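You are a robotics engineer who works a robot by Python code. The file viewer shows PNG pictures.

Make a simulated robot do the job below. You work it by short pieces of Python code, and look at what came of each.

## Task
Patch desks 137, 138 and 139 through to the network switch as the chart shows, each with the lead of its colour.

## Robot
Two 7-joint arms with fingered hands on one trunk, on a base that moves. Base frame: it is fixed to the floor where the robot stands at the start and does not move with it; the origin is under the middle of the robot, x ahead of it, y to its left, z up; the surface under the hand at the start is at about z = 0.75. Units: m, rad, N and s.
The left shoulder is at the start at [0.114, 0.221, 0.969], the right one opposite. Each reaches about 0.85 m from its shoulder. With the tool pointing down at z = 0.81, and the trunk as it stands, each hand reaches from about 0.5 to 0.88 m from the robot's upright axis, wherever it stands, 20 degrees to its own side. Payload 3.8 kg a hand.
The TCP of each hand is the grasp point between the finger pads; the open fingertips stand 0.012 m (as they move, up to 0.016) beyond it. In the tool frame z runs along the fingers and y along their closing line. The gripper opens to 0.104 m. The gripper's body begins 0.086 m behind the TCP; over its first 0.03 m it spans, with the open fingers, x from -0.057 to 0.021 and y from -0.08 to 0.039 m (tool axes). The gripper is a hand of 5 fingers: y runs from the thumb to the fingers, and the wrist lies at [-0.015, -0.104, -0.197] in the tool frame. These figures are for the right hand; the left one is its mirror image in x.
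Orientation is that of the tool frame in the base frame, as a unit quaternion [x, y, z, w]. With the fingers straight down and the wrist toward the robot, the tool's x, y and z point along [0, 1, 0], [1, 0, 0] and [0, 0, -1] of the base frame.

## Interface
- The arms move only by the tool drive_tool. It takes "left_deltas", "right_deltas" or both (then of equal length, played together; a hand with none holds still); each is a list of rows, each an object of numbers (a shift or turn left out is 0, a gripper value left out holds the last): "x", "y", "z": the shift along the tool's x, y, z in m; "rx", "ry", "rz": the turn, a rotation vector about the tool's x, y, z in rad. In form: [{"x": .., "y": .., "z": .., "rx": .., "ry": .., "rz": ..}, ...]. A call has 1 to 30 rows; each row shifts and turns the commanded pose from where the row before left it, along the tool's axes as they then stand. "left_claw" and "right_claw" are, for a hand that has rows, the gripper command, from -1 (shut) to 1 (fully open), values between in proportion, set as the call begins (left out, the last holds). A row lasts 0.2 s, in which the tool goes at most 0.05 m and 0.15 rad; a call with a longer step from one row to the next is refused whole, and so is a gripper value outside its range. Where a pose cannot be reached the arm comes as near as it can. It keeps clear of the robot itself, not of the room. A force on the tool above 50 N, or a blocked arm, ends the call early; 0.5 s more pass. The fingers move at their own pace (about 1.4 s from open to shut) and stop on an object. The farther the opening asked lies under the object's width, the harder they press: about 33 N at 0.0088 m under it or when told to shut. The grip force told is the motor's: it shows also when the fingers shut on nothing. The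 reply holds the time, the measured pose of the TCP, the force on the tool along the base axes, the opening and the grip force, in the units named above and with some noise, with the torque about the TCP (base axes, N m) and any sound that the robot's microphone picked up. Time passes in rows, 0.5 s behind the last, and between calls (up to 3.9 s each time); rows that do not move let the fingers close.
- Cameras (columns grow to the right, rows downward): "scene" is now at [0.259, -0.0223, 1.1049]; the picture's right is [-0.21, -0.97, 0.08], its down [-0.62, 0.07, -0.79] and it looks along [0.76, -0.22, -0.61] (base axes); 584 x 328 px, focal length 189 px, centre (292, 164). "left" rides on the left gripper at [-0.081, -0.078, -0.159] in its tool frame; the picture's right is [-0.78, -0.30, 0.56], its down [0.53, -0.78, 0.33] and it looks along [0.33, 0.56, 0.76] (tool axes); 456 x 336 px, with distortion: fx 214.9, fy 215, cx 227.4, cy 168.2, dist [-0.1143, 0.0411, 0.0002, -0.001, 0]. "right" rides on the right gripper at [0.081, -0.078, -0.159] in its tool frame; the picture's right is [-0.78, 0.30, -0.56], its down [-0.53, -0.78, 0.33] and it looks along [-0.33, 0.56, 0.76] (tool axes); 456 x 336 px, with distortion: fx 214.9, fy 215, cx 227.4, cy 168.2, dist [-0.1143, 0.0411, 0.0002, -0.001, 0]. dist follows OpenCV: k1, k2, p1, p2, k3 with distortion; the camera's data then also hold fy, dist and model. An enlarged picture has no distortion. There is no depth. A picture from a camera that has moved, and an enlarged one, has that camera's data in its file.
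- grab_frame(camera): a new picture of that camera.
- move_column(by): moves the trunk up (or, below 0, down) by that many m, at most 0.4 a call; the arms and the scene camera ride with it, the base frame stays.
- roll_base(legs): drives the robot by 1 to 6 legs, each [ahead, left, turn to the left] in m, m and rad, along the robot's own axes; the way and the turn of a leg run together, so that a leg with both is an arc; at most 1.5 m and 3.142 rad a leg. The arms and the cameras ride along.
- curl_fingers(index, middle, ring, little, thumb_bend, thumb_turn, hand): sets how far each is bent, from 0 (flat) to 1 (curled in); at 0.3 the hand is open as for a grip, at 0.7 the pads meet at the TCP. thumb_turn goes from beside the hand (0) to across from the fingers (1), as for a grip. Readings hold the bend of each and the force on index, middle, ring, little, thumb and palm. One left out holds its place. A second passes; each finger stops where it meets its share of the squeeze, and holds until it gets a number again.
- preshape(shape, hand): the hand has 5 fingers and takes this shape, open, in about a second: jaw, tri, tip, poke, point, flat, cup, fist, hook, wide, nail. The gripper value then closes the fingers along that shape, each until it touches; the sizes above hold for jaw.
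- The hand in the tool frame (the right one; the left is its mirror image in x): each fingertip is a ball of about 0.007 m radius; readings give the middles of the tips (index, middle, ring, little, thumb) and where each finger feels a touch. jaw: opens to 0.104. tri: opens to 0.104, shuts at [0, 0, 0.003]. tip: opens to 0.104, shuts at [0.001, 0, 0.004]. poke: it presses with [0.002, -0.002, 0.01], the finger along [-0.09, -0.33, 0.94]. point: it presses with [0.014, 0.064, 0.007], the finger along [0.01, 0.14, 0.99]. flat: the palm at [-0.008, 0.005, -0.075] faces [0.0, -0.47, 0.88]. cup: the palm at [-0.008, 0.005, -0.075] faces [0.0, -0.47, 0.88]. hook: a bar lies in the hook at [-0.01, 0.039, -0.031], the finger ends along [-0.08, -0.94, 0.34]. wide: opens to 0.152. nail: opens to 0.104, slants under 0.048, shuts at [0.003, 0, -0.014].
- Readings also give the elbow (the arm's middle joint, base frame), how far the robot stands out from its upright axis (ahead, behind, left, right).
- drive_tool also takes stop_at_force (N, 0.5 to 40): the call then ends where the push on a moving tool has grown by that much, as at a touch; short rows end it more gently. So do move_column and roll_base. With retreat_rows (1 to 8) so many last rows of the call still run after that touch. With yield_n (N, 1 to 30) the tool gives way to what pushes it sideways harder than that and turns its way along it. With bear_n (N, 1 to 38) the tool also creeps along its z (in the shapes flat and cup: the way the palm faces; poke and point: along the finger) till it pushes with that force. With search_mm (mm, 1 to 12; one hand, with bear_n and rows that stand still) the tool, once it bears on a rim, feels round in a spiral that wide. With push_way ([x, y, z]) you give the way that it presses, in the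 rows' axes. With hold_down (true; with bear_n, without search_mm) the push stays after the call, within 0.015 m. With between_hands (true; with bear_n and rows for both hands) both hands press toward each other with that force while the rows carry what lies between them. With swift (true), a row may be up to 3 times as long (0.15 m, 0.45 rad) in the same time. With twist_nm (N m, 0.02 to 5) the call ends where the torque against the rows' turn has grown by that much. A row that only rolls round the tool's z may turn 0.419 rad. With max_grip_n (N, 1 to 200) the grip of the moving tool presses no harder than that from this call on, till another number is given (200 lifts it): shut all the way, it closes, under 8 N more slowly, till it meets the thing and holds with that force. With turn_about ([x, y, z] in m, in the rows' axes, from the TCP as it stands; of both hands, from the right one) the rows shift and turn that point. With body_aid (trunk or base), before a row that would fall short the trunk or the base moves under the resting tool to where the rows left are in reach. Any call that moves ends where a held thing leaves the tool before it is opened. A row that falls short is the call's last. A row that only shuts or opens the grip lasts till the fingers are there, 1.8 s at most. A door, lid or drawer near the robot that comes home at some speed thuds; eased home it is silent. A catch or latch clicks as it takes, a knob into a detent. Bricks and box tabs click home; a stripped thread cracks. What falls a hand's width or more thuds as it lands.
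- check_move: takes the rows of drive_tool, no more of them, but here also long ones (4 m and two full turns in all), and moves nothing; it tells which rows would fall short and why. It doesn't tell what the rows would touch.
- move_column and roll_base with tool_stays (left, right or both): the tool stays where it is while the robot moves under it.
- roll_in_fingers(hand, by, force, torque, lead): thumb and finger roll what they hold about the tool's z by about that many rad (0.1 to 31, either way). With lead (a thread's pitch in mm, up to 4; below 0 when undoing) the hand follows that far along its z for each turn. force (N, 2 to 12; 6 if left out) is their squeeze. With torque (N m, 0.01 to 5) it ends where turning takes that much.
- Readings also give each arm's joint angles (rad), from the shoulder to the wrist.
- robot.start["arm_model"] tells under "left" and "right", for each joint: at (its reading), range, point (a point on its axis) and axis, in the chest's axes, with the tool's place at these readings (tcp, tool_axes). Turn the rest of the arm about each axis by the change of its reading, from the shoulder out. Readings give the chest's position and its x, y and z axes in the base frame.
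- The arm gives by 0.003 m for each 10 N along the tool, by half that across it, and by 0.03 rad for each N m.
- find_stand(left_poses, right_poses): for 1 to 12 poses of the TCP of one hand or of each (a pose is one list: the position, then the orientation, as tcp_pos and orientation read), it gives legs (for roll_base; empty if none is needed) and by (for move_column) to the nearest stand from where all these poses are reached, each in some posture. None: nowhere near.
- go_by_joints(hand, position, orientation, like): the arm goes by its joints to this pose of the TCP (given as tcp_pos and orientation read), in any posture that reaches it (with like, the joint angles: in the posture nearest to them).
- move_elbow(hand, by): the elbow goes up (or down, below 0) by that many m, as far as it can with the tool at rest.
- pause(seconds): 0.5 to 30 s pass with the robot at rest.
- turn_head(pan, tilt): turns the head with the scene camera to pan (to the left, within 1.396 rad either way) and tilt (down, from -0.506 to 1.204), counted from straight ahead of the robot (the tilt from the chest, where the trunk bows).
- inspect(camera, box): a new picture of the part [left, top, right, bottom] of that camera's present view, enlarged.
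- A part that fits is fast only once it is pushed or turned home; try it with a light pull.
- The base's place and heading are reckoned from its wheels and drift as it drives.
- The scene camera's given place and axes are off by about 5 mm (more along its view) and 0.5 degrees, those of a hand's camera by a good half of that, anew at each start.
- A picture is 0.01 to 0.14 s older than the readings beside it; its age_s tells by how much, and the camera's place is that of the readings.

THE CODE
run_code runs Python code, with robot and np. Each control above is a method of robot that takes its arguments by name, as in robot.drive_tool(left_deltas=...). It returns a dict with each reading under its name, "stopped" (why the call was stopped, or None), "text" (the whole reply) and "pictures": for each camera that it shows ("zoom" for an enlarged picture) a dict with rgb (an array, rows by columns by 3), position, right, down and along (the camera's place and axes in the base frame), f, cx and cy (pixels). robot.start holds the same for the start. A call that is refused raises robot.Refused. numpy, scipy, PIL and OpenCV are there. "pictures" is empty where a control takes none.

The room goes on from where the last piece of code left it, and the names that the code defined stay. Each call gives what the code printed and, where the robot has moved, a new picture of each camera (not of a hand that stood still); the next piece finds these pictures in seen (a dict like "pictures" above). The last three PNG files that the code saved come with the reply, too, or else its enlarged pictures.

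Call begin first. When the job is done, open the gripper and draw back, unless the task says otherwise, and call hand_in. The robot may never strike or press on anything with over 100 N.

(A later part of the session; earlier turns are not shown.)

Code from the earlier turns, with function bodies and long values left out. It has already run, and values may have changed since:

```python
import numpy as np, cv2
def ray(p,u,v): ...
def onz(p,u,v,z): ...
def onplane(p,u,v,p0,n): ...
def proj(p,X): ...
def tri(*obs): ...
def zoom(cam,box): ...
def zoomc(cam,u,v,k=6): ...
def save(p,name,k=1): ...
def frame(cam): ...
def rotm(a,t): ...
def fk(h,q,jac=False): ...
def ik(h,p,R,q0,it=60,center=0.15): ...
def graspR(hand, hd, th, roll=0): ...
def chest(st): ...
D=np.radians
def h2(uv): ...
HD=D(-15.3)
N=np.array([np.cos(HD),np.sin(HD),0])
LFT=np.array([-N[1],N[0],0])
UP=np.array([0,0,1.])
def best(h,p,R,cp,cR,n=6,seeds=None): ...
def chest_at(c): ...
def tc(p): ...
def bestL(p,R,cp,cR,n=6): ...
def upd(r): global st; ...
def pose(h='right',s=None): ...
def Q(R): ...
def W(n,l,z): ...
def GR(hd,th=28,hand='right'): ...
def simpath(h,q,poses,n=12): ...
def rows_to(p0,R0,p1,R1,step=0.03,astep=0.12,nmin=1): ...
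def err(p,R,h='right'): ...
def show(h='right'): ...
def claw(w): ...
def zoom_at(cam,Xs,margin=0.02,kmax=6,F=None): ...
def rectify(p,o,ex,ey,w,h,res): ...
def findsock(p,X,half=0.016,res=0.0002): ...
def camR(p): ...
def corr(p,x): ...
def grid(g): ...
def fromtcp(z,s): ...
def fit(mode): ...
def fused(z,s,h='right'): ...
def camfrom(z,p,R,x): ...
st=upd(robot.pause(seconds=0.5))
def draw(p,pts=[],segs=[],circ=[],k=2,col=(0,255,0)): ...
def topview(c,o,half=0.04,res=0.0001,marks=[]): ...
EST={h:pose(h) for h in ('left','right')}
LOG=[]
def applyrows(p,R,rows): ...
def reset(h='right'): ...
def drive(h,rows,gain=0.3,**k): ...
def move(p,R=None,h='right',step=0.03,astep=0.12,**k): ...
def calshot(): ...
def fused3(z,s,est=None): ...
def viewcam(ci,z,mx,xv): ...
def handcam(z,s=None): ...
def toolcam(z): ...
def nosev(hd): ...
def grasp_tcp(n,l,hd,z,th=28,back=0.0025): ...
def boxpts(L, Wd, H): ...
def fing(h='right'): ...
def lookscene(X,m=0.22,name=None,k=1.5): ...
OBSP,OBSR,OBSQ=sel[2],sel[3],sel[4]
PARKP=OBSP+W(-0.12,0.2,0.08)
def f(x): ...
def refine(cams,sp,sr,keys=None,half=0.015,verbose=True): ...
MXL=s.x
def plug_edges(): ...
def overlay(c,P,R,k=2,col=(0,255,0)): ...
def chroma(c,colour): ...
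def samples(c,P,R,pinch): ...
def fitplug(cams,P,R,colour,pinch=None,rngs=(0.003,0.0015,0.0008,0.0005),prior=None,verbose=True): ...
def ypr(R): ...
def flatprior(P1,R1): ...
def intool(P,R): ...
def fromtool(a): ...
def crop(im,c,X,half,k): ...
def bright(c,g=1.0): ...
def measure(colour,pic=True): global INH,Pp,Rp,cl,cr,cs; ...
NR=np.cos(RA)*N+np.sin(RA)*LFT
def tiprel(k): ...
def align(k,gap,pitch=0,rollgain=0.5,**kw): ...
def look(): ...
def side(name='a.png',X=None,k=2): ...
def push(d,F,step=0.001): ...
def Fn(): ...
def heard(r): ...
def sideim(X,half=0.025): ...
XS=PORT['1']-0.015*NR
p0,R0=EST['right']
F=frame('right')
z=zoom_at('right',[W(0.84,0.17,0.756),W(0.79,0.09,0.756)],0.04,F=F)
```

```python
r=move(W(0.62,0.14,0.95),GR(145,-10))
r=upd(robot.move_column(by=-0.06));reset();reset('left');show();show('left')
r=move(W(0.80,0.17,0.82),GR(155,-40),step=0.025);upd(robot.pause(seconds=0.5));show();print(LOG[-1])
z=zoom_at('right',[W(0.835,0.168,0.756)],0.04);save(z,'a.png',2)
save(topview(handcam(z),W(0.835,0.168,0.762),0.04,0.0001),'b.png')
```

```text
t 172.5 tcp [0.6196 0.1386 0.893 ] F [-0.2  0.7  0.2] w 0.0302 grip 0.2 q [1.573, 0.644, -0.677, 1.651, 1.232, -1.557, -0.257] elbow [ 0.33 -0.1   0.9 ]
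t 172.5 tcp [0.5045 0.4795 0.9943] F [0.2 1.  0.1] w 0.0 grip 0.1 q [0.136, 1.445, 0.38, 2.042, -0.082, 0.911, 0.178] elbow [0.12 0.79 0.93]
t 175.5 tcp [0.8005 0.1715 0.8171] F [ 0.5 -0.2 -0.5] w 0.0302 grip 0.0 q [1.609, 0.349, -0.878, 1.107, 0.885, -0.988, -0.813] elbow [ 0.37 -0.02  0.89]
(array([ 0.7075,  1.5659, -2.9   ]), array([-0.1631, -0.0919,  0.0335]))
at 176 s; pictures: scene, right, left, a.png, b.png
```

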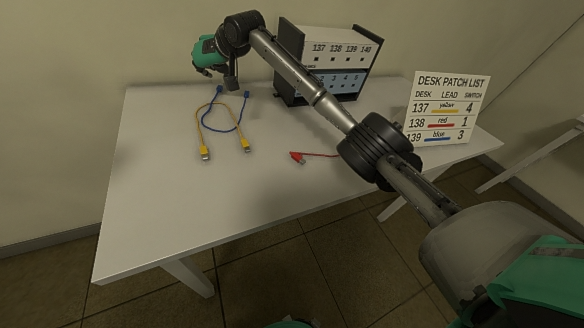

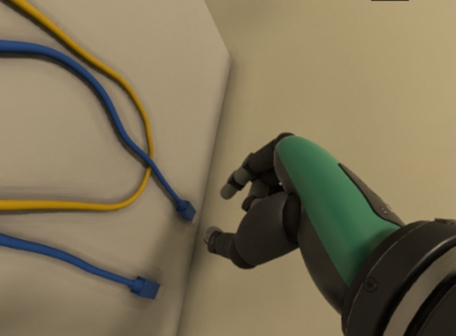

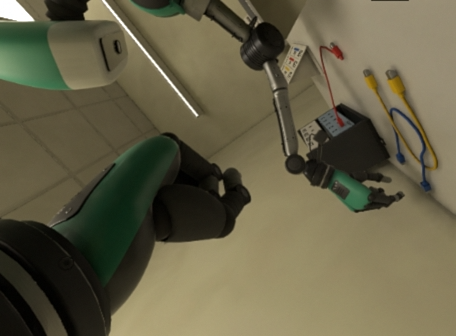

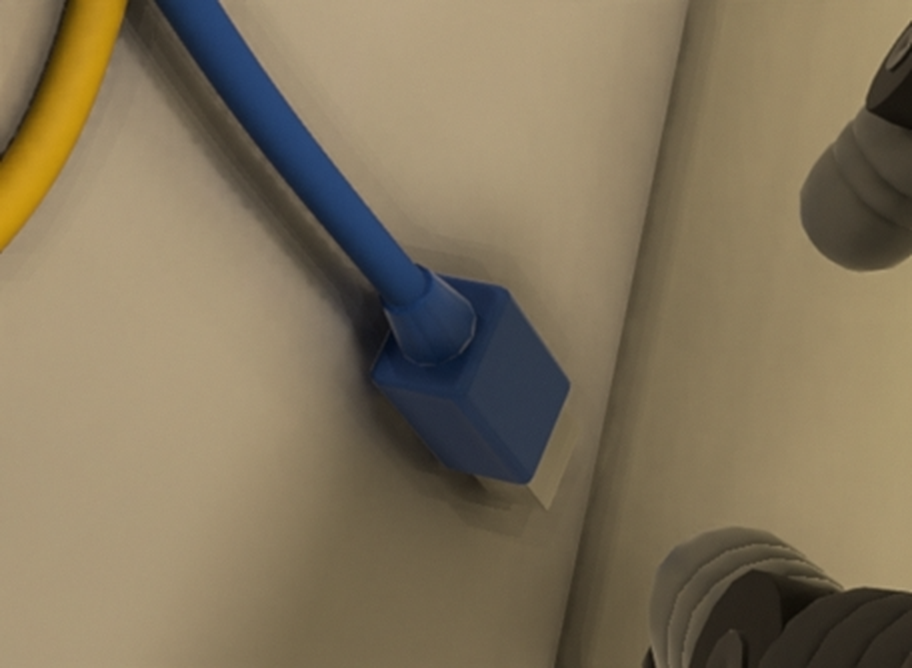

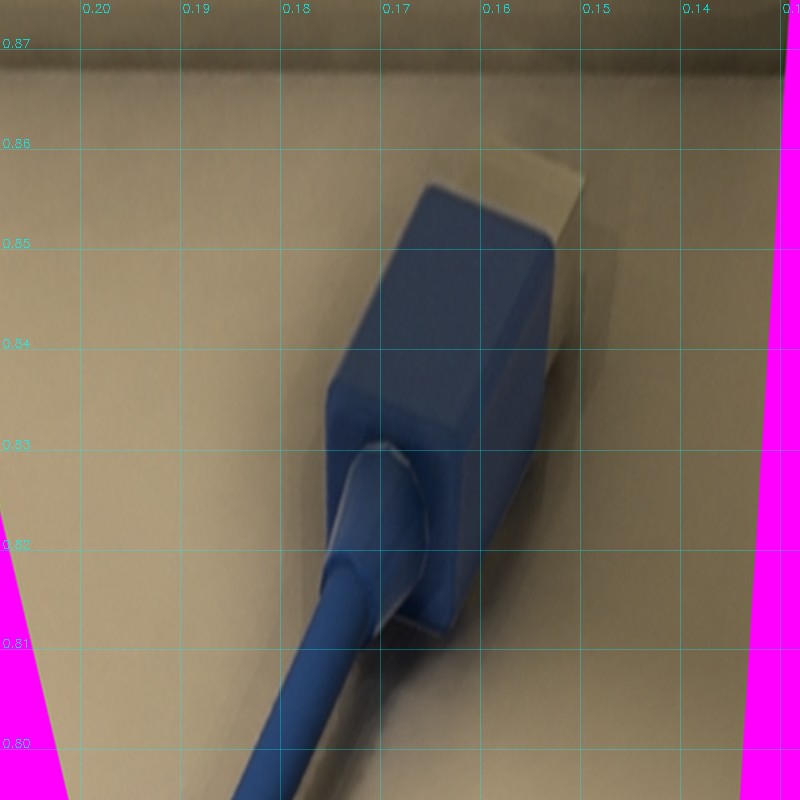

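```python
def flatprior(P1,R1): 
    a=ypr(R1);return np.r_[(P1[2]-0.7555)/0.00005,a[1]/0.05,a[2]/0.05,0,0,0]
def locate(n,l,hd,colour,name='a.png'):
    upd(robot.pause(seconds=0.5))
    X=W(n,l,0.7555);c=handcam(zoom_at('right',[X],0.035));p,R=EST['right']
    tips=[p+R@np.array(st['right_fingertips'][i]) for i in(0,4)]
    P,Rq=fitplug([c],X,rotm([0,0,1],HD+D(hd)),colour,pinch=tips,rngs=(0.006,0.004,0.003,0.0015,0.0012),prior=flatprior)
    t=tc(P);a=ypr(Rq);print('  located',t,a.round(1))
    if name:save(overlay(bright(c),P,Rq),name)
    return t[0],t[1],a[0]
n,l,hd=locate(0.844,0.1635,-26,'blue')
p,R=grasp_tcp(n,l,hd+180,0.776,th=-40,back=-0.001)
r=move(p,R,step=0.01,stop_at_force=3);show()
n,l,hd=locate(n,l,hd,'blue','b.png')
save(rectify(bright(corr(zoom_at('left',[pose()[0]],0.08),MXL)),pose()[0],-N,-UP,900,600,0.00025),'c.png')
```

```text
fit n [98] med px 0.35
  located [0.8449 0.164  0.755 ] [-25.  -0.  -0.]
t 178.9 tcp [0.8414 0.1681 0.7767] F [-1.   0.1 -0.4] w 0.0302 grip 0.0 q [1.655, 0.195, -0.862, 0.726, 0.953, -0.831, -1.033] elbow [0.38 0.02 0.9 ]
  fit n [98] med px 0.35
  located [0.8453 0.1646 0.7556] [-25.4  -0.   -0. ]
at 179 s; pictures: scene, right, a.png, b.png, c.png
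```

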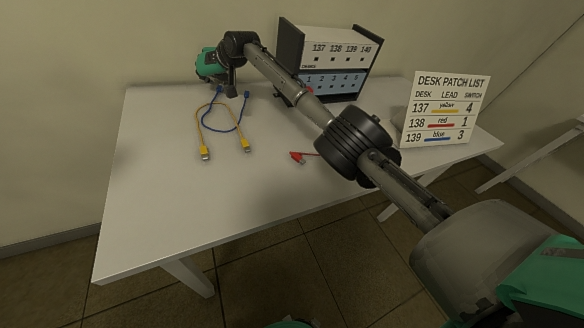

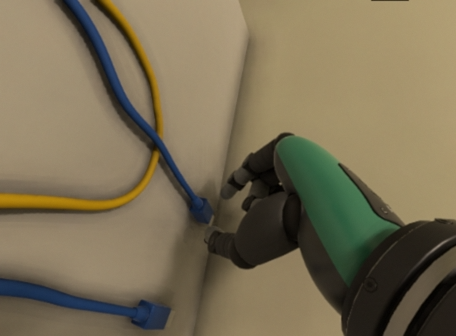

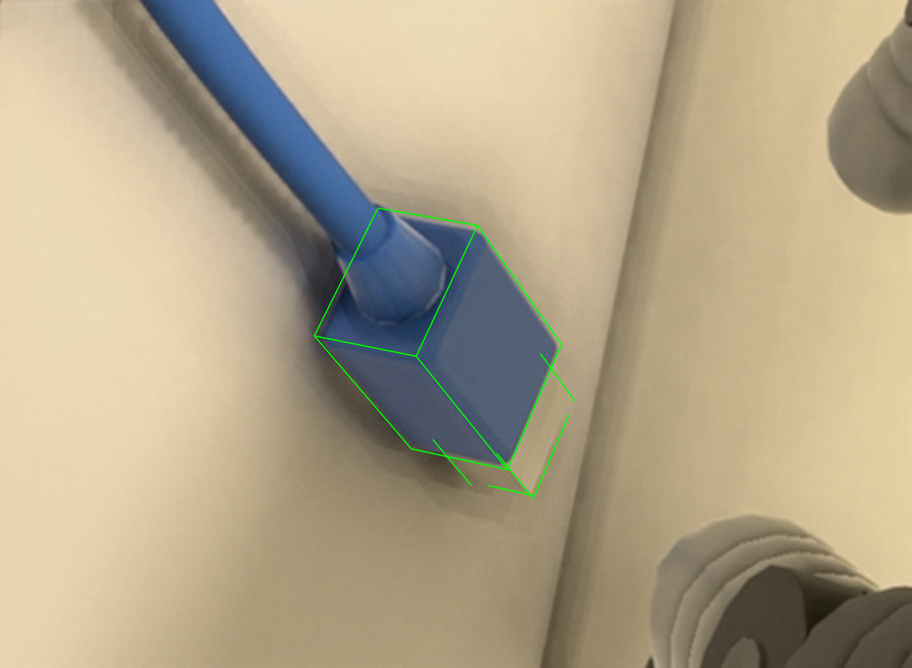

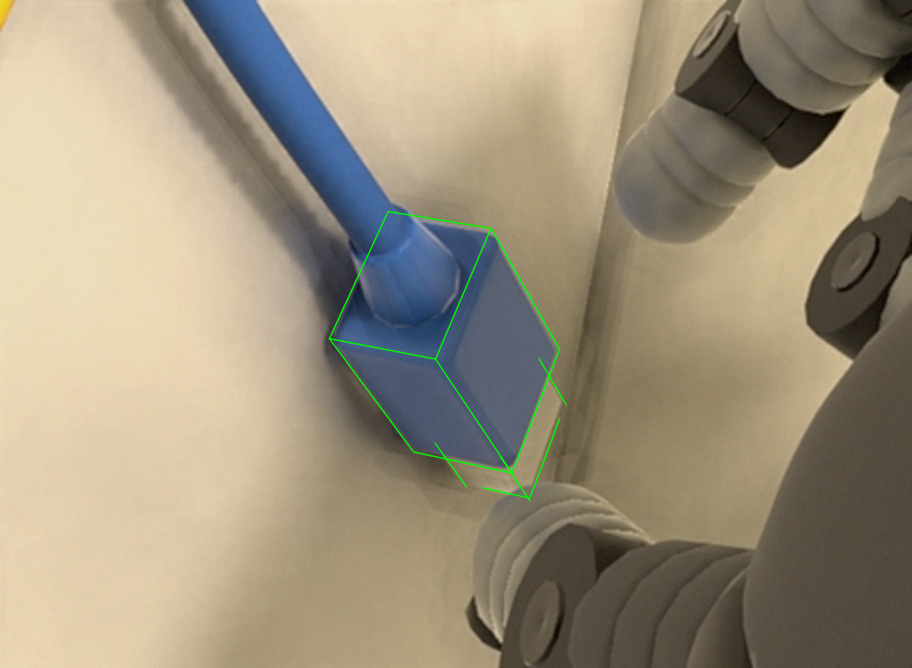

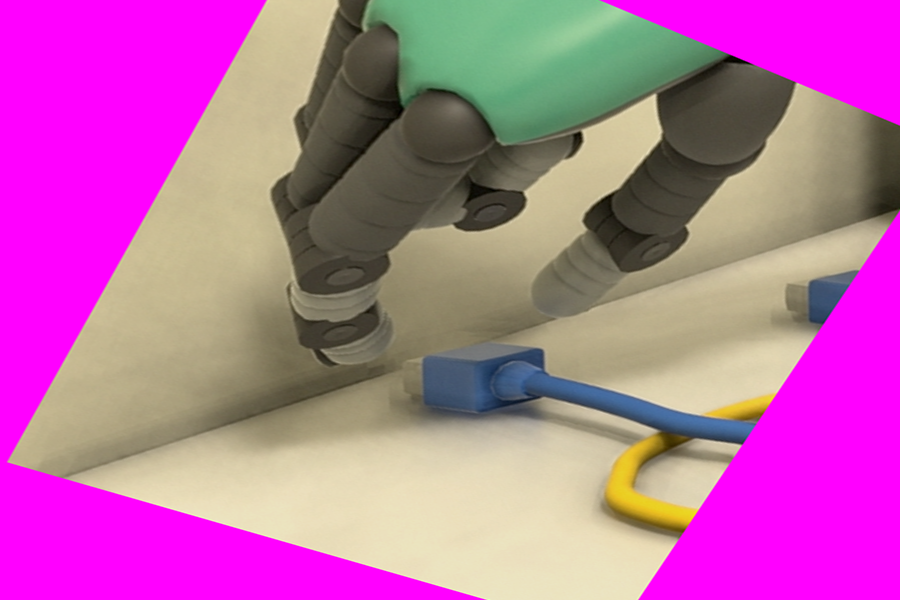

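```python
def touchgrip(n,l,hd,th,back,mg=20):
    p,R=grasp_tcp(n,l,hd,0.768,th=th,back=back)
    r=move(p,R,step=0.004,stop_at_force=3)
    if r['stopped']:show();fing();return False
    r=move(p-UP*0.016,R,step=0.002,stop_at_force=2.0);show();print('   touch',r.get('right_touch'))
    if not r['stopped'] or pose()[0][2]>0.7655:return False
    r=drive('right',[{}]*7,claw=-1,max_grip_n=8)
    r=drive('right',[{}]*5,claw=-1,max_grip_n=mg);show();fing();return True
print(touchgrip(n,l,hd+180,-40,-0.001))
save(bright(zoom_at('right',[pose()[0]],0.035)),'a.png',2)
cp,cR=chest(st)
for nn,ll in [(0.50,0.22),(0.47,0.22)]:
  for ph in [30,50,70,90]:
    mm,ee,out=simpath('right',np.array(st['right_joint angles']),[(W(0.7,0.2,0.9),GR(170,-40)),(W(nn,ll,0.8),GR(ph+180,-40))])
    o=[]
    for c in (0,0.06):
        pc,Rc=chest_at(c);Rb=rotm([0,0,1],-0.261);c2=Rb@pc+np.array([0.0535,0.279,0]);R2=Rb@Rc
        q,e,m,pts=ik('right',R2.T@(W(nn,ll,0.762)-c2),R2.T@GR(ph,28),[1.4,1.1,-1,1.9,1.2,-1.2,1.2]);o.append((round(e,3),round(m,2),q.round(1)))
    print(nn,ll,ph,'put %.2f %.3f'%(mm,ee),out[-1],'regrasp',o[1])
```

```text
STOPPED: stopped in row 8 (right hand): the force on the tool changed by as much as was asked; the commanded pose now lies on the row's line, as far along as the tool got
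t 183.1 tcp [0.8429 0.166  0.7612] F [-0.3  0.4 -0.8] w 0.0253 grip 8.3 q [1.635, 0.187, -0.859, 0.702, 0.951, -0.801, -1.049] elbow [0.38 0.03 0.89]
   touch [[0.0017, 0.0068, 0.0022], None, None, None, [0.0013, -0.0091, 0.0014]]
t 186.3 tcp [0.8438 0.1676 0.7611] F [0.4 0.7 1. ] w 0.0116 grip 20.0 q [1.637, 0.185, -0.859, 0.698, 0.951, -0.799, -1.049] elbow [0.38 0.03 0.9 ]
tips [0.0008, 0.0111, 0.003] [-0.0001, -0.0127, 0.0019] touch [[0.0007, 0.0066, 0.0039], None, None, None, [-0.0008, -0.0083, 0.0015]] ff [19.6, 0.0, 0.1, 0.0, 18.6, 0.0]
True
0.5 0.22 30 put 0.40 0.000 (array([ 1.24,  0.97, -0.79,  2.12,  1.71, -1.06, -1.42]), array([ 0.25, -0.17,  0.86])) regrasp (np.float64(0.0), np.float64(0.15), array([ 1.5,  0.6, -1.6,  2.1,  0.5, -1.9,  2.7]))
0.5 0.22 50 put 0.62 0.000 (array([ 1.32,  0.86, -0.82,  1.9 ,  1.96, -1.31, -1.83]), array([ 0.27, -0.15,  0.86])) regrasp (np.float64(0.0), np.float64(0.32), array([ 1.1,  0.7, -1.2,  2.2,  0.2, -1.6,  2.1]))
0.5 0.22 70 put 0.47 0.000 (array([ 1.52,  0.77, -1.02,  1.66,  2.15, -1.54, -2.17]), array([ 0.31, -0.12,  0.89])) regrasp (np.float64(0.0), np.float64(0.3), array([ 0.9,  0.8, -1. ,  2.2,  0.4, -1.3,  1.7]))
0.5 0.22 90 put 0.28 0.000 (array([ 1.79,  0.65, -1.35,  1.41,  2.34, -1.73, -2.52]), array([ 0.34, -0.09,  0.93])) regrasp (np.float64(0.0), np.float64(0.37), array([ 0.9,  0.9, -0.9,  2.1,  0.7, -1. ,  1.3]))
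0.47 0.22 30 put 0.28 0.000 (array([ 1.19,  1.03, -0.76,  2.23,  1.69, -1.03, -1.37]), array([ 0.23, -0.18,  0.87])) regrasp (np.float64(0.0), np.float64(0.16), array([ 1.7,  0.6, -1.8,  2.2,  0.6, -1.8,  2.8]))
0.47 0.22 50 put 0.49 0.000 (array([ 1.25,  0.92, -0.78,  2.02,  1.95, -1.28, -1.78]), array([ 0.26, -0.16,  0.86])) regrasp (np.float64(0.0), np.float64(0.22), array([ 1.1,  0.7, -1.3,  2.3,  0.2, -1.7,  2.2]))
0.47 0.22 70 put 0.50 0.000 (array([ 1.45,  0.83, -0.97,  1.8 ,  2.14, -1.51, -2.11]), array([ 0.29, -0.14,  0.88])) regrasp (np.float64(0.0), np.float64(0.2), array([ 0.8,  0.8, -1. ,  2.3,  0.3, -1.4,  1.7]))
0.47 0.22 90 put 0.31 0.000 (array([ 1.73,  0.73, -1.28,  1.57,  2.32, -1.69, -2.45]), array([ 0.33, -0.11,  0.92])) regrasp (np.float64(0.0), np.float64(0.26), array([ 0.9,  1. , -0.9,  2.3,  0.6, -1. ,  1.3]))
at 186 s; pictures: scene, right, a.png
```

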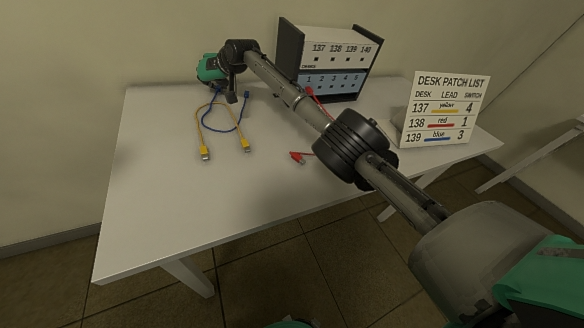

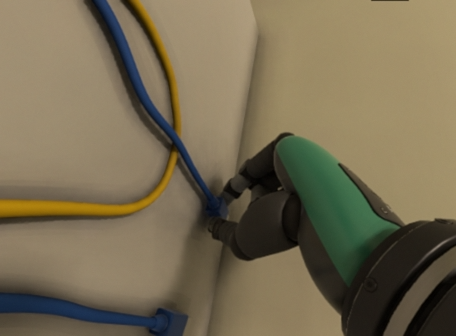

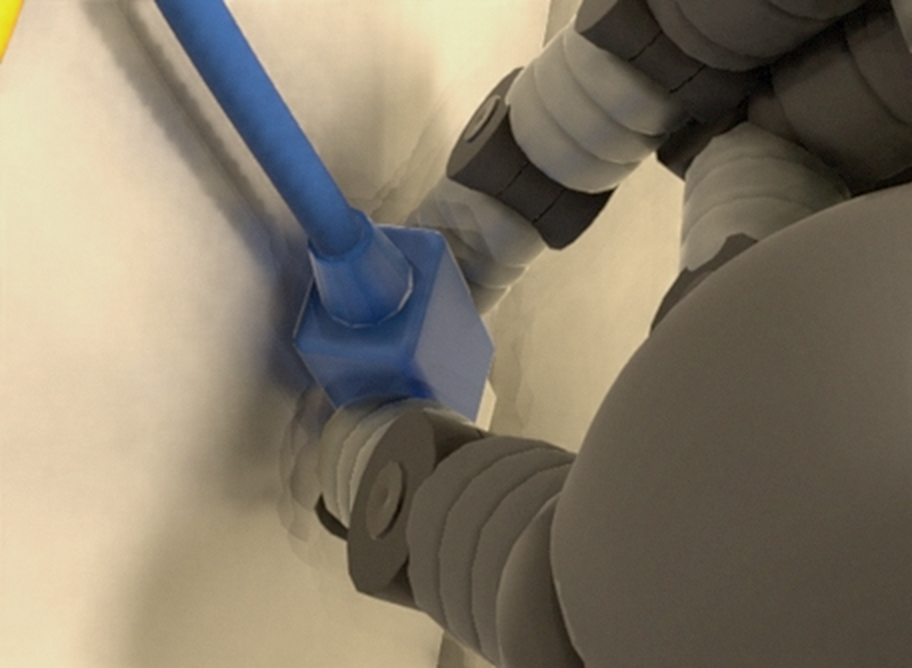

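```python
r=move(EST['right'][0]+UP*0.02-N*0.004,step=0.006,max_grip_n=12);show();fing()
ims=[]
for n,l,zz,hd in [(0.80,0.18,0.86,160),(0.72,0.21,0.91,175),(0.62,0.23,0.91,200),(0.53,0.23,0.86,225)]:
    r=move(W(n,l,zz),GR(hd,-40),step=0.02,astep=0.1);show();fing()
    ims.append(frame('right')['rgb'])
    if r['stopped']:break
save(np.vstack([np.hstack(ims[:2]),np.hstack(ims[2:])]),'a.png')
save(lookscene(W(0.65,0.18,0.78),0.2),'b.png',2)
```

```text
t 187.6 tcp [0.8394 0.1678 0.7795] F [ 0.7  0.2 -0.3] w 0.0128 grip 12.0 q [1.646, 0.209, -0.855, 0.763, 0.937, -0.846, -1.011] elbow [0.38 0.02 0.9 ]
tips [0.0029, 0.0031, 0.0003] [0.0, -0.0066, 0.0006] touch None ff [0.1, 0.1, 0.1, 0.0, 0.1, 0.0]
STOPPED: stopped in row 1 (right hand): the held thing left the tool; the commanded pose is now the measured one
t 188.5 tcp [0.8397 0.1684 0.7794] F [ 0.  -0.1  0.5] w 0.0001 grip 12.0 q [1.648, 0.208, -0.853, 0.761, 0.937, -0.846, -1.012] elbow [0.38 0.02 0.9 ]
tips [0.0027, 0.0044, 0.0037] [-0.0005, -0.0053, 0.0034] touch None ff [0.0, 0.0, 0.0, 0.1, 0.0, 0.1]
Traceback (most recent call last):
  File "code52", line 8, in <module>
    save(np.vstack([np.hstack(ims[:2]),np.hstack(ims[2:])]),'a.png')
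                                       ~~~~~~~~~^^^^^^^^^
ValueError: need at least one array to concatenate
at 188 s; pictures: scene, right
```

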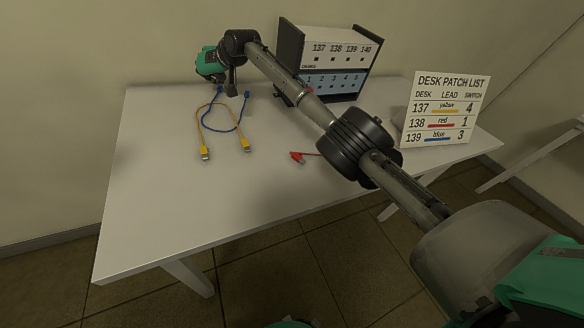

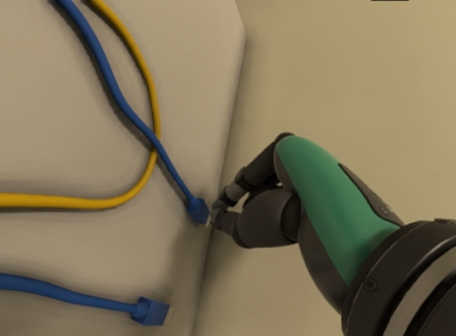

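```python
print(r['text'][-300:])
r=drive('right',[{}]*5,claw=claw(0.032));show();fing()
save(bright(zoom_at('right',[W(0.845,0.165,0.7555)],0.035)),'b.png',2)
n,l,hd=locate(0.8453,0.1646,-25.4,'blue','a.png')
save(rectify(bright(corr(zoom_at('left',[pose()[0]],0.08),MXL)),W(0.845,0.165,0.76),-N,-UP,900,600,0.00015),'c.png')
```

```text
: [0.883, 0.331, 0.58, 0.344]
chest position: [0.1308, 0.2564, 0.9809]
chest axes: [[0.8959, -0.2426, -0.3722], [0.2613, 0.9652, -0.0002], [0.3593, -0.0971, 0.9282]]
head pan, tilt: [-0.45, 0.501]
stopped in row 1 (right hand): the held thing left the tool; the commanded pose is now the measured one
t 190.2 tcp [0.8396 0.1682 0.7795] F [ 0.1 -0.8 -0.1] w 0.0329 grip 0.1 q [1.646, 0.208, -0.853, 0.761, 0.937, -0.846, -1.012] elbow [0.38 0.02 0.9 ]
tips [0.0003, 0.0224, 0.0037] [-0.0002, -0.0239, 0.0039] touch None ff [0.1, 0.1, 0.0, 0.0, 0.0, 0.1]
  fit n [98] med px 0.24
  located [0.8419 0.1646 0.7549] [-26.7  -0.   -0. ]
at 191 s; pictures: scene, right, b.png, a.png, c.png
```

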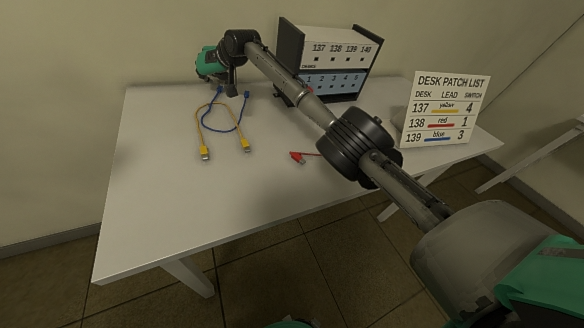

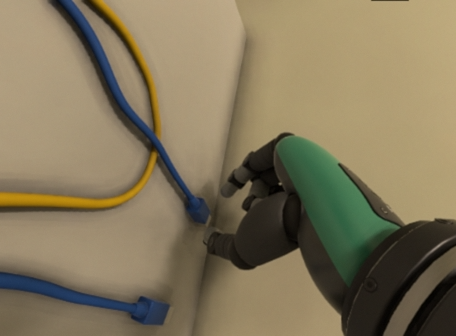

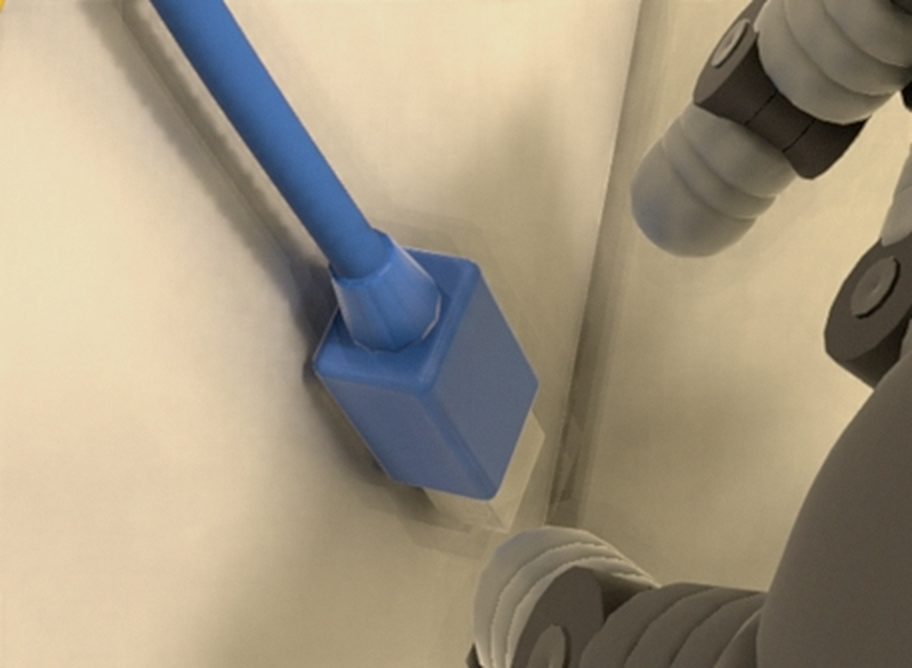

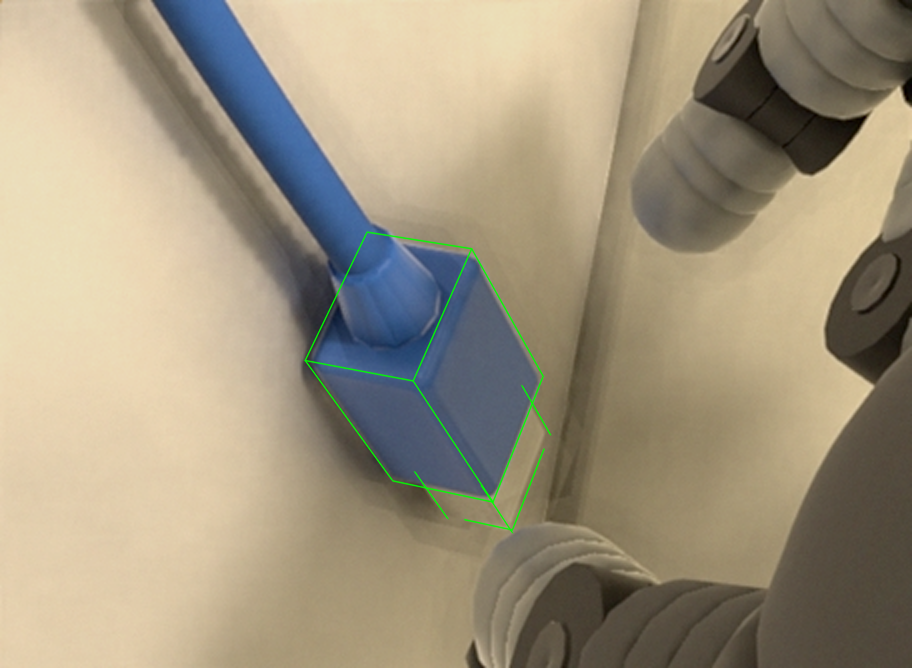

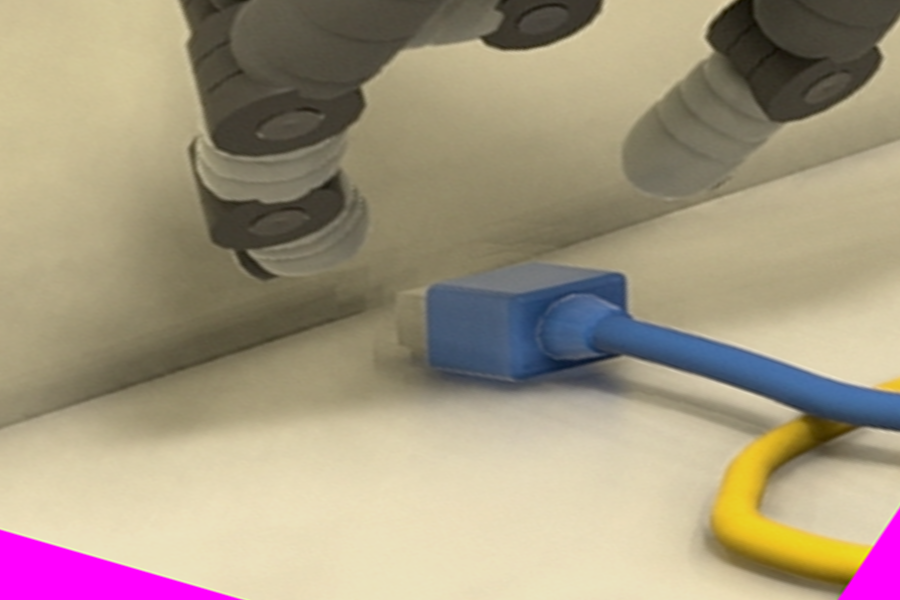

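```python
def touchgrip(n,l,hd,th,back,want=7):
    p,R=grasp_tcp(n,l,hd,0.768,th=th,back=back)
    r=move(p,R,step=0.004,stop_at_force=3,max_grip_n=6)
    if r['stopped']:show();fing();return False
    r=move(p-UP*0.016,R,step=0.002,stop_at_force=2.0);show();print('   touch',r.get('right_touch'))
    if not r['stopped'] or pose()[0][2]>0.7655:return False
    r=drive('right',[{}]*7,claw=-1,max_grip_n=want);show();fing()
    if r['right_gripper_force']<0.6*want:
        r=drive('right',[{}]*5,claw=-1,max_grip_n=want*2.2);show();fing()
    return True
def sideL(X,res=0.00012,u=None):
    return rectify(bright(corr(zoom_at('left',[X],0.04),MXL)),X,-N if u is None else u,-UP,600,450,res)
print(touchgrip(n,l,hd+180,-40,-0.001))
a=[bright(zoom_at('right',[pose()[0]],0.03))['rgb']];b=[sideL(pose()[0])]
r=move(EST['right'][0]+UP*0.008,step=0.003);show();fing()
a.append(bright(zoom_at('right',[pose()[0]],0.03))['rgb']);b.append(sideL(pose()[0]))
save(np.hstack(a),'a.png',1.4);save(np.hstack(b),'b.png')
```

```text
STOPPED: stopped in row 9 (right hand): the force on the tool changed by as much as was asked; the commanded pose now lies on the row's line, as far along as the tool got
t 194.1 tcp [0.8373 0.1647 0.7612] F [-1.1  0.7  2.6] w 0.0283 grip 0.1 q [1.613, 0.209, -0.862, 0.771, 0.899, -0.815, -0.969] elbow [0.38 0.02 0.89]
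   touch [[0.0028, 0.0261, 0.0132], None, None, None, [0.0032, -0.0289, 0.0126]]
t 196.0 tcp [0.8362 0.1647 0.763 ] F [-0.1 -0.5  1.6] w 0.0106 grip 3.2 q [1.613, 0.213, -0.862, 0.775, 0.899, -0.817, -0.969] elbow [0.37 0.02 0.89]
tips [0.0014, 0.0107, 0.0037] [-0.0003, -0.0138, 0.0026] touch [[0.0011, 0.0083, 0.0058], None, None, None, [-0.0005, -0.0088, 0.0028]] ff [6.0, 0.1, 0.0, 0.0, 4.3, 0.1]
t 197.1 tcp [0.8362 0.1647 0.7631] F [0.1 0.3 1.4] w 0.0098 grip 7.0 q [1.613, 0.213, -0.862, 0.775, 0.899, -0.817, -0.969] elbow [0.37 0.02 0.89]
tips [0.0014, 0.0107, 0.0037] [-0.0003, -0.0138, 0.0026] touch [[0.0011, 0.0082, 0.0065], None, None, None, [-0.0004, -0.0077, 0.0033]] ff [8.1, 0.0, 0.0, 0.0, 6.8, 0.0]
True
t 198.1 tcp [0.8377 0.1654 0.7696] F [-0.2  0.4 -0.5] w 0.0097 grip 6.8 q [1.623, 0.213, -0.857, 0.777, 0.901, -0.831, -0.969] elbow [0.38 0.02 0.89]
tips [0.0014, 0.0107, 0.0037] [-0.0003, -0.0138, 0.0026] touch [[0.0005, 0.0062, 0.0043], None, None, None, [-0.0005, -0.0085, 0.0024]] ff [6.5, 0.0, 0.1, 0.0, 6.5, 0.0]
at 198 s; pictures: scene, right, a.png, b.png
```

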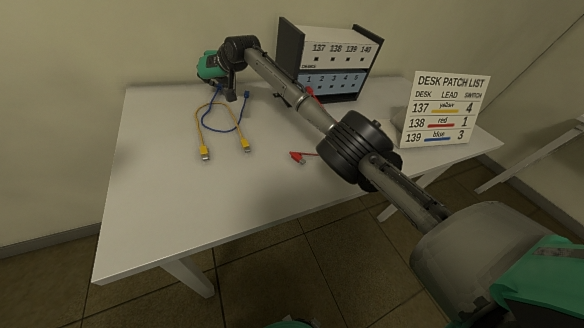

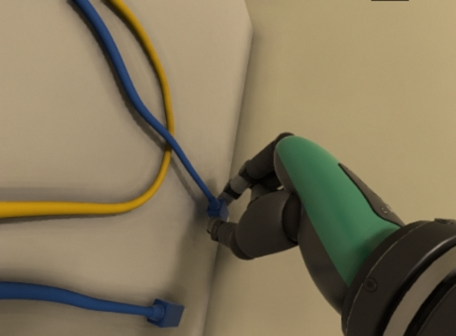

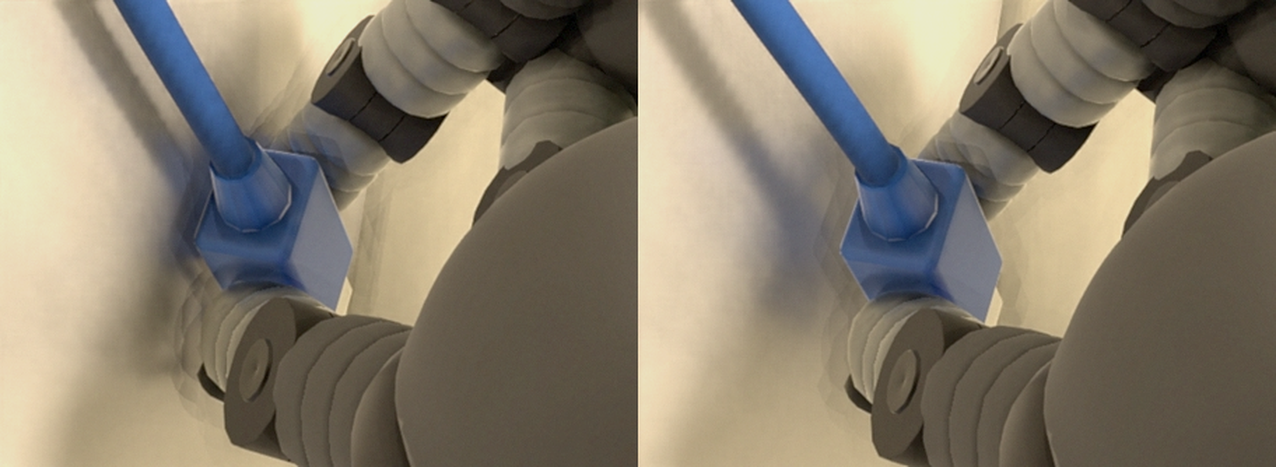

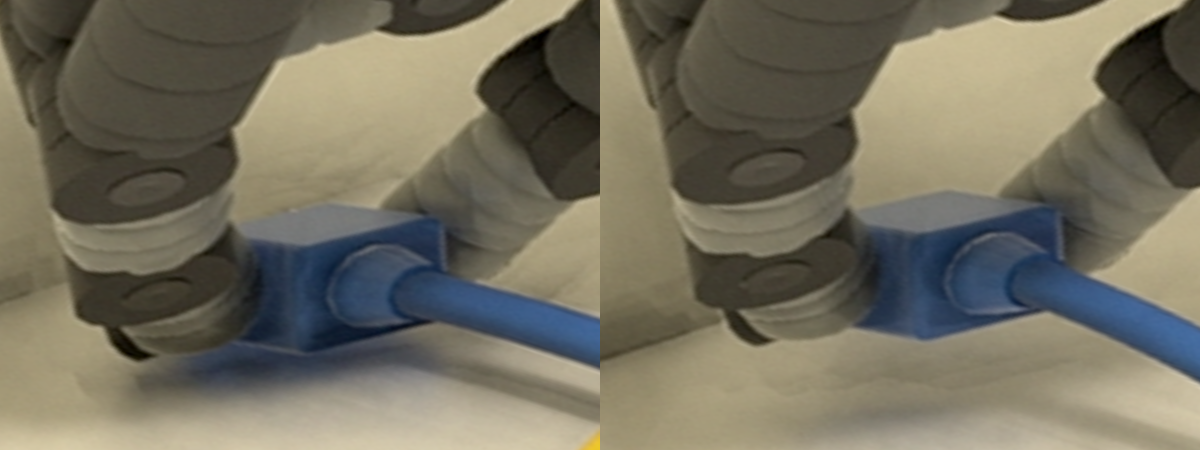

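```python
ims=[]
for n,l,zz,hd in [(0.825,0.17,0.81,156),(0.78,0.19,0.87,162),(0.70,0.22,0.90,178),(0.61,0.235,0.89,200),(0.53,0.235,0.84,225)]:
    r=move(W(n,l,zz),GR(hd,-40),step=0.015,astep=0.08);show();fing()
    ims.append(zoom_at('left',[W(0.68,0.18,0.78)],0.2)['rgb'])
    if r['stopped']:break
while len(ims)<6:ims.append(frame('right')['rgb'])
save(np.vstack([np.hstack(ims[:3]),np.hstack(ims[3:])]),'a.png')
save(lookscene(W(0.65,0.18,0.78),0.2),'b.png',2)
```

```text
t 199.3 tcp [0.8261 0.1707 0.8098] F [-0.5 -1.1 -0.2] w 0.0097 grip 6.7 q [1.651, 0.251, -0.841, 0.887, 0.918, -0.932, -0.962] elbow [0.37 0.01 0.9 ]
tips [0.0014, 0.0107, 0.0037] [-0.0003, -0.0138, 0.0026] touch [[0.0003, 0.0075, 0.0041], None, None, None, [0.0007, -0.0084, 0.0027]] ff [6.5, 0.1, 0.0, 0.0, 6.6, 0.1]
t 201.3 tcp [0.7782 0.1902 0.8697] F [0.2 0.6 0. ] w 0.011 grip 6.8 q [1.646, 0.351, -0.805, 1.18, 0.97, -1.11, -0.916] elbow [ 0.37 -0.02  0.9 ]
tips [0.0014, 0.0107, 0.0037] [-0.0005, -0.0148, 0.0027] touch [[0.0013, 0.0059, 0.0041], None, None, None, [0.0003, -0.0085, 0.0027]] ff [6.9, 0.0, 0.0, 0.1, 6.8, 0.0]
t 204.2 tcp [0.7005 0.2199 0.8989] F [ 0.6  0.4 -0.1] w 0.0109 grip 7.1 q [1.597, 0.464, -0.756, 1.478, 1.189, -1.237, -1.021] elbow [ 0.35 -0.05  0.89]
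tips [0.0014, 0.0107, 0.0037] [-0.0005, -0.0141, 0.0022] touch [[0.0006, 0.0062, 0.0038], None, None, None, [-0.0006, -0.0089, 0.0038]] ff [6.8, 0.0, 0.0, 0.0, 6.7, 0.0]
t 206.2 tcp [0.61   0.2359 0.8905] F [-0.4 -0.2 -0.3] w 0.0109 grip 7.4 q [1.456, 0.571, -0.656, 1.717, 1.482, -1.339, -1.269] elbow [ 0.33 -0.08  0.86]
tips [0.0014, 0.0107, 0.0037] [-0.0005, -0.0141, 0.0022] touch [[0.0012, 0.0057, 0.0038], None, None, None, [0.0002, -0.0087, 0.0036]] ff [6.9, 0.0, 0.0, 0.0, 6.7, 0.0]
t 208.3 tcp [0.5309 0.2348 0.8405] F [-0.3 -0.1 -0.8] w 0.0109 grip 6.9 q [1.281, 0.632, -0.599, 1.815, 1.754, -1.485, -1.646] elbow [ 0.3  -0.1   0.83]
tips [0.0014, 0.0107, 0.0037] [-0.0005, -0.0141, 0.0022] touch [[0.0009, 0.005, 0.0037], None, None, None, [-0.0007, -0.01, 0.0033]] ff [6.9, 0.0, 0.0, 0.0, 6.9, 0.1]
Traceback (most recent call last):
  File "code55", line 8, in <module>
    save(np.vstack([np.hstack(ims[:3]),np.hstack(ims[3:])]),'a.png')
                                       ~~~~~~~~~^^^^^^^^^
ValueError: all the input array dimensions except for the concatenation axis must match exactly, but along dimension 0, the array at index 0 has size 334 and the array at index 2 has size 336
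at 208 s; pictures: scene, right, 401_zoom.png, 404_zoom.png, 407_zoom.png
```

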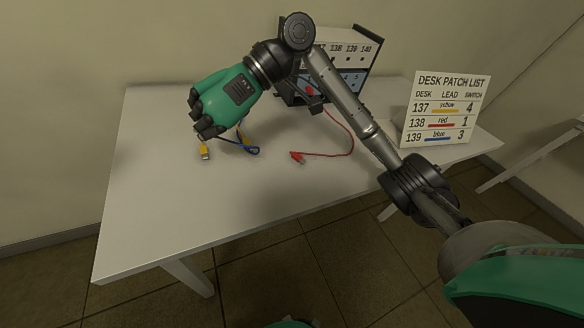

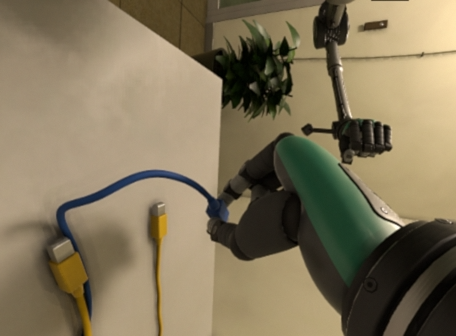

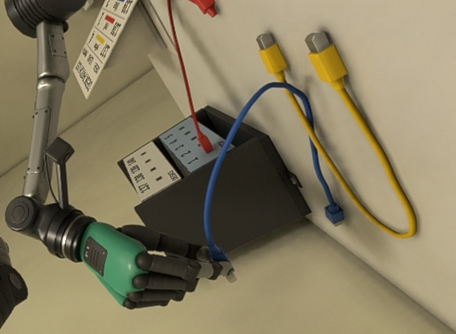

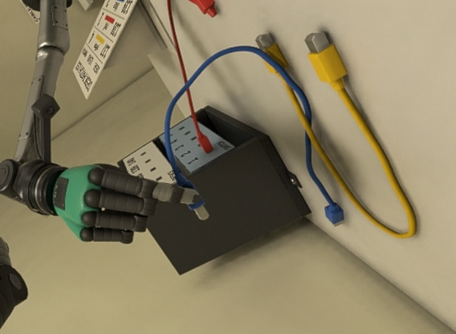

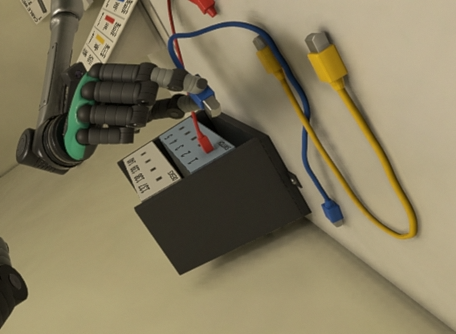

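```python
def grid_im(ims,cols):
    h=max(i.shape[0] for i in ims);w=max(i.shape[1] for i in ims);rows=(len(ims)+cols-1)//cols
    o=np.zeros((rows*h,cols*w,3),np.uint8)
    for k,i in enumerate(ims):o[k//cols*h:k//cols*h+i.shape[0],k%cols*w:k%cols*w+i.shape[1]]=i
    return o
def tableview(cam='left',o=(0.62,0.1),half=0.27,res=0.0006):
    X=W(o[0],o[1],0.753);c=zoom_at(cam,[X],half*0.85)
    if cam=='left':c=corr(c,MXL)
    n=int(2*half/res);im=rectify(c,X,-LFT,-N,n,n,res).copy();t=tc(X)
    for ax in (0,1):
        for v in np.arange(np.ceil((t[ax]-half)*20),(t[ax]+half)*20):
            q=int(round((t[ax]-v/20)/res+(n-1)/2));ov=im.copy()
            if ax==0:cv2.line(ov,(0,q),(n,q),(0,255,255),1);cv2.putText(im,'%.2f'%(v/20),(2,q-2),0,0.4,(0,255,255))
            else:cv2.line(ov,(q,0),(q,n),(0,255,255),1);cv2.putText(im,'%.2f'%(v/20),(q+2,12),0,0.4,(0,255,255))
            im=cv2.addWeighted(im,0.75,ov,0.25,0)
    return im
r=upd(robot.move_column(by=0.06,tool_stays='right'));reset();reset('left');show();fing()
r=move(W(0.48,0.27,0.81),GR(235,-40),step=0.015,astep=0.08);show()
save(tableview('left'),'a.png');save(lookscene(W(0.6,0.18,0.78),0.2),'b.png',2)
```

```text
t 210.1 tcp [0.5314 0.2352 0.8407] F [0.4 1.1 0. ] w 0.0109 grip 7.2 q [1.108, 0.625, -0.689, 1.684, 1.717, -1.395, -1.833] elbow [ 0.27 -0.1   0.89]
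tips [0.0014, 0.0107, 0.0037] [-0.0005, -0.0141, 0.0022] touch [[0.0008, 0.0065, 0.0034], None, None, None, [0.0004, -0.0087, 0.0028]] ff [6.8, 0.0, 0.0, 0.1, 6.7, 0.1]
t 211.6 tcp [0.4779 0.2689 0.8096] F [ 1.2 -0.3 -1.3] w 0.0109 grip 6.8 q [1.031, 0.602, -0.737, 1.775, 1.723, -1.412, -1.918] elbow [ 0.26 -0.09  0.87]
at 212 s; pictures: scene, right, left, a.png, b.png
```

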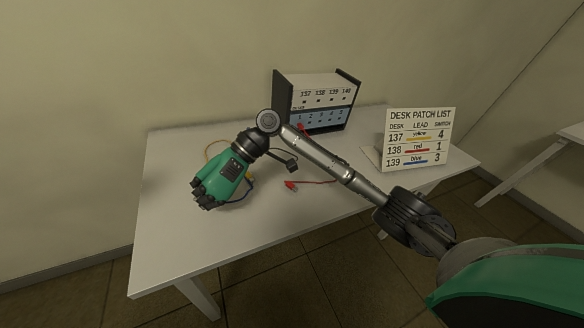

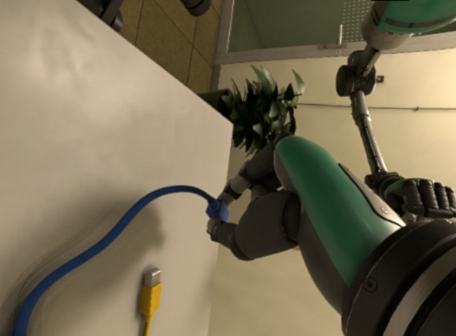

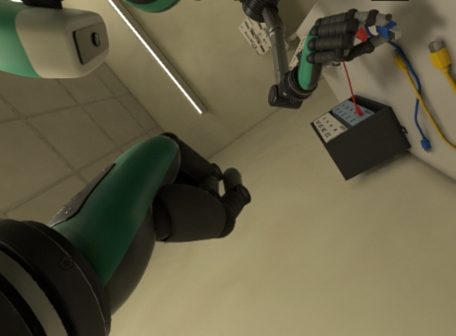

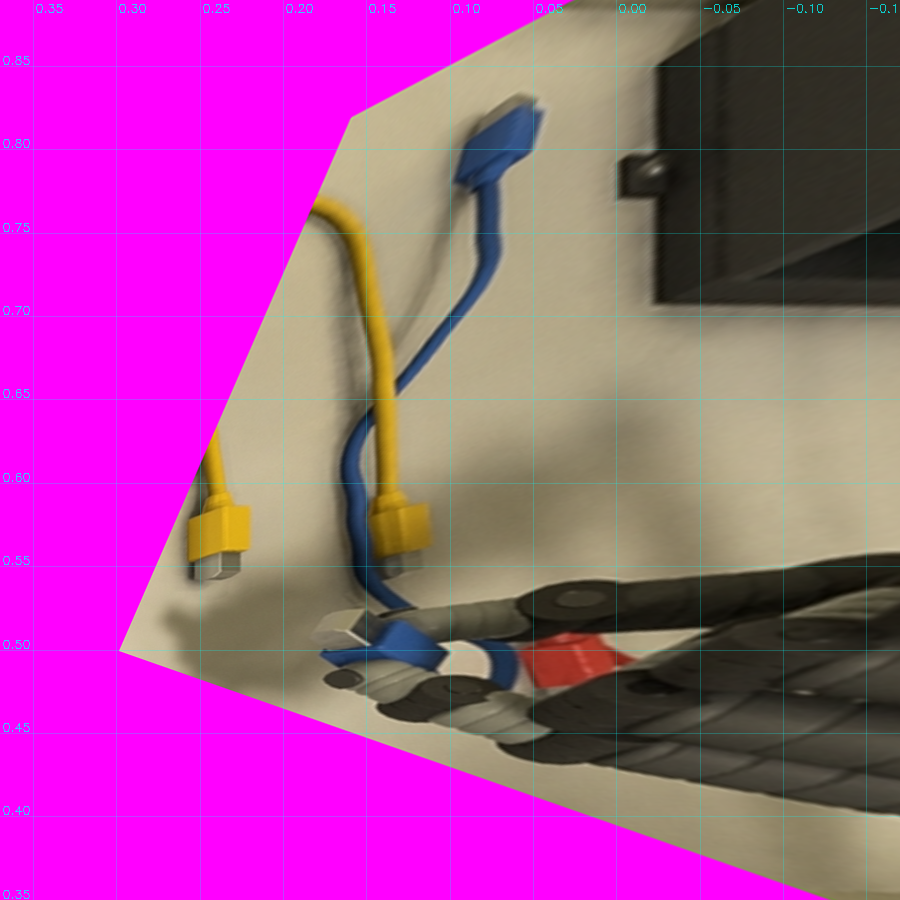

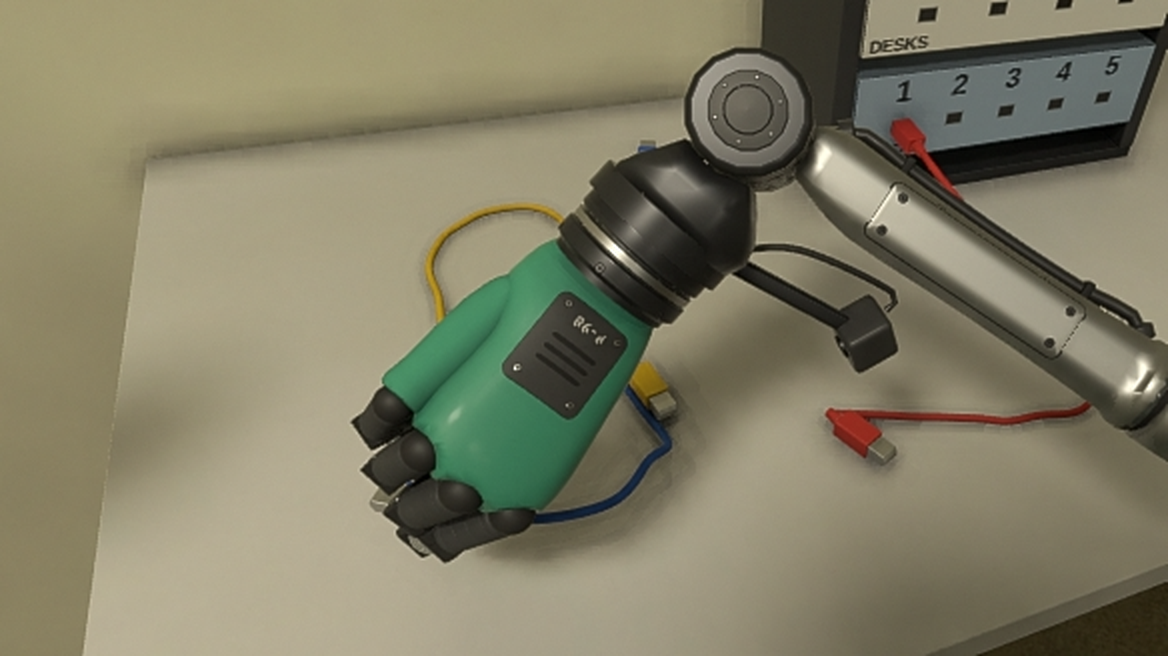

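```python
r=upd(robot.move_elbow(hand='right',by=0.06));show()
r=move(W(0.445,0.315,0.79),GR(260,-40),step=0.012,astep=0.08);show();fing()
save(lookscene(W(0.55,0.2,0.78),0.16),'b.png',2)
save(bright(zoom_at('right',[pose()[0]],0.05)),'a.png',2)
```

```text
t 212.7 tcp [0.4777 0.269  0.8102] F [-0.1  0.3 -0.3] w 0.0109 grip 6.9 q [1.279, 0.752, -1.073, 1.77, 1.944, -1.196, -1.981] elbow [ 0.27 -0.12  0.93]
t 214.3 tcp [0.4448 0.3151 0.7902] F [-0.5 -0.1 -0.1] w 0.0109 grip 7.2 q [1.326, 0.517, -1.147, 1.548, 2.007, -1.477, -2.285] elbow [ 0.3  -0.06  0.92]
tips [0.0014, 0.0107, 0.0037] [-0.0005, -0.0141, 0.0022] touch [[0.0009, 0.0062, 0.0043], None, None, None, [0.0002, -0.0091, 0.0034]] ff [6.8, 0.0, 0.1, 0.1, 6.8, 0.0]
at 216 s; pictures: scene, right, b.png, a.png
```

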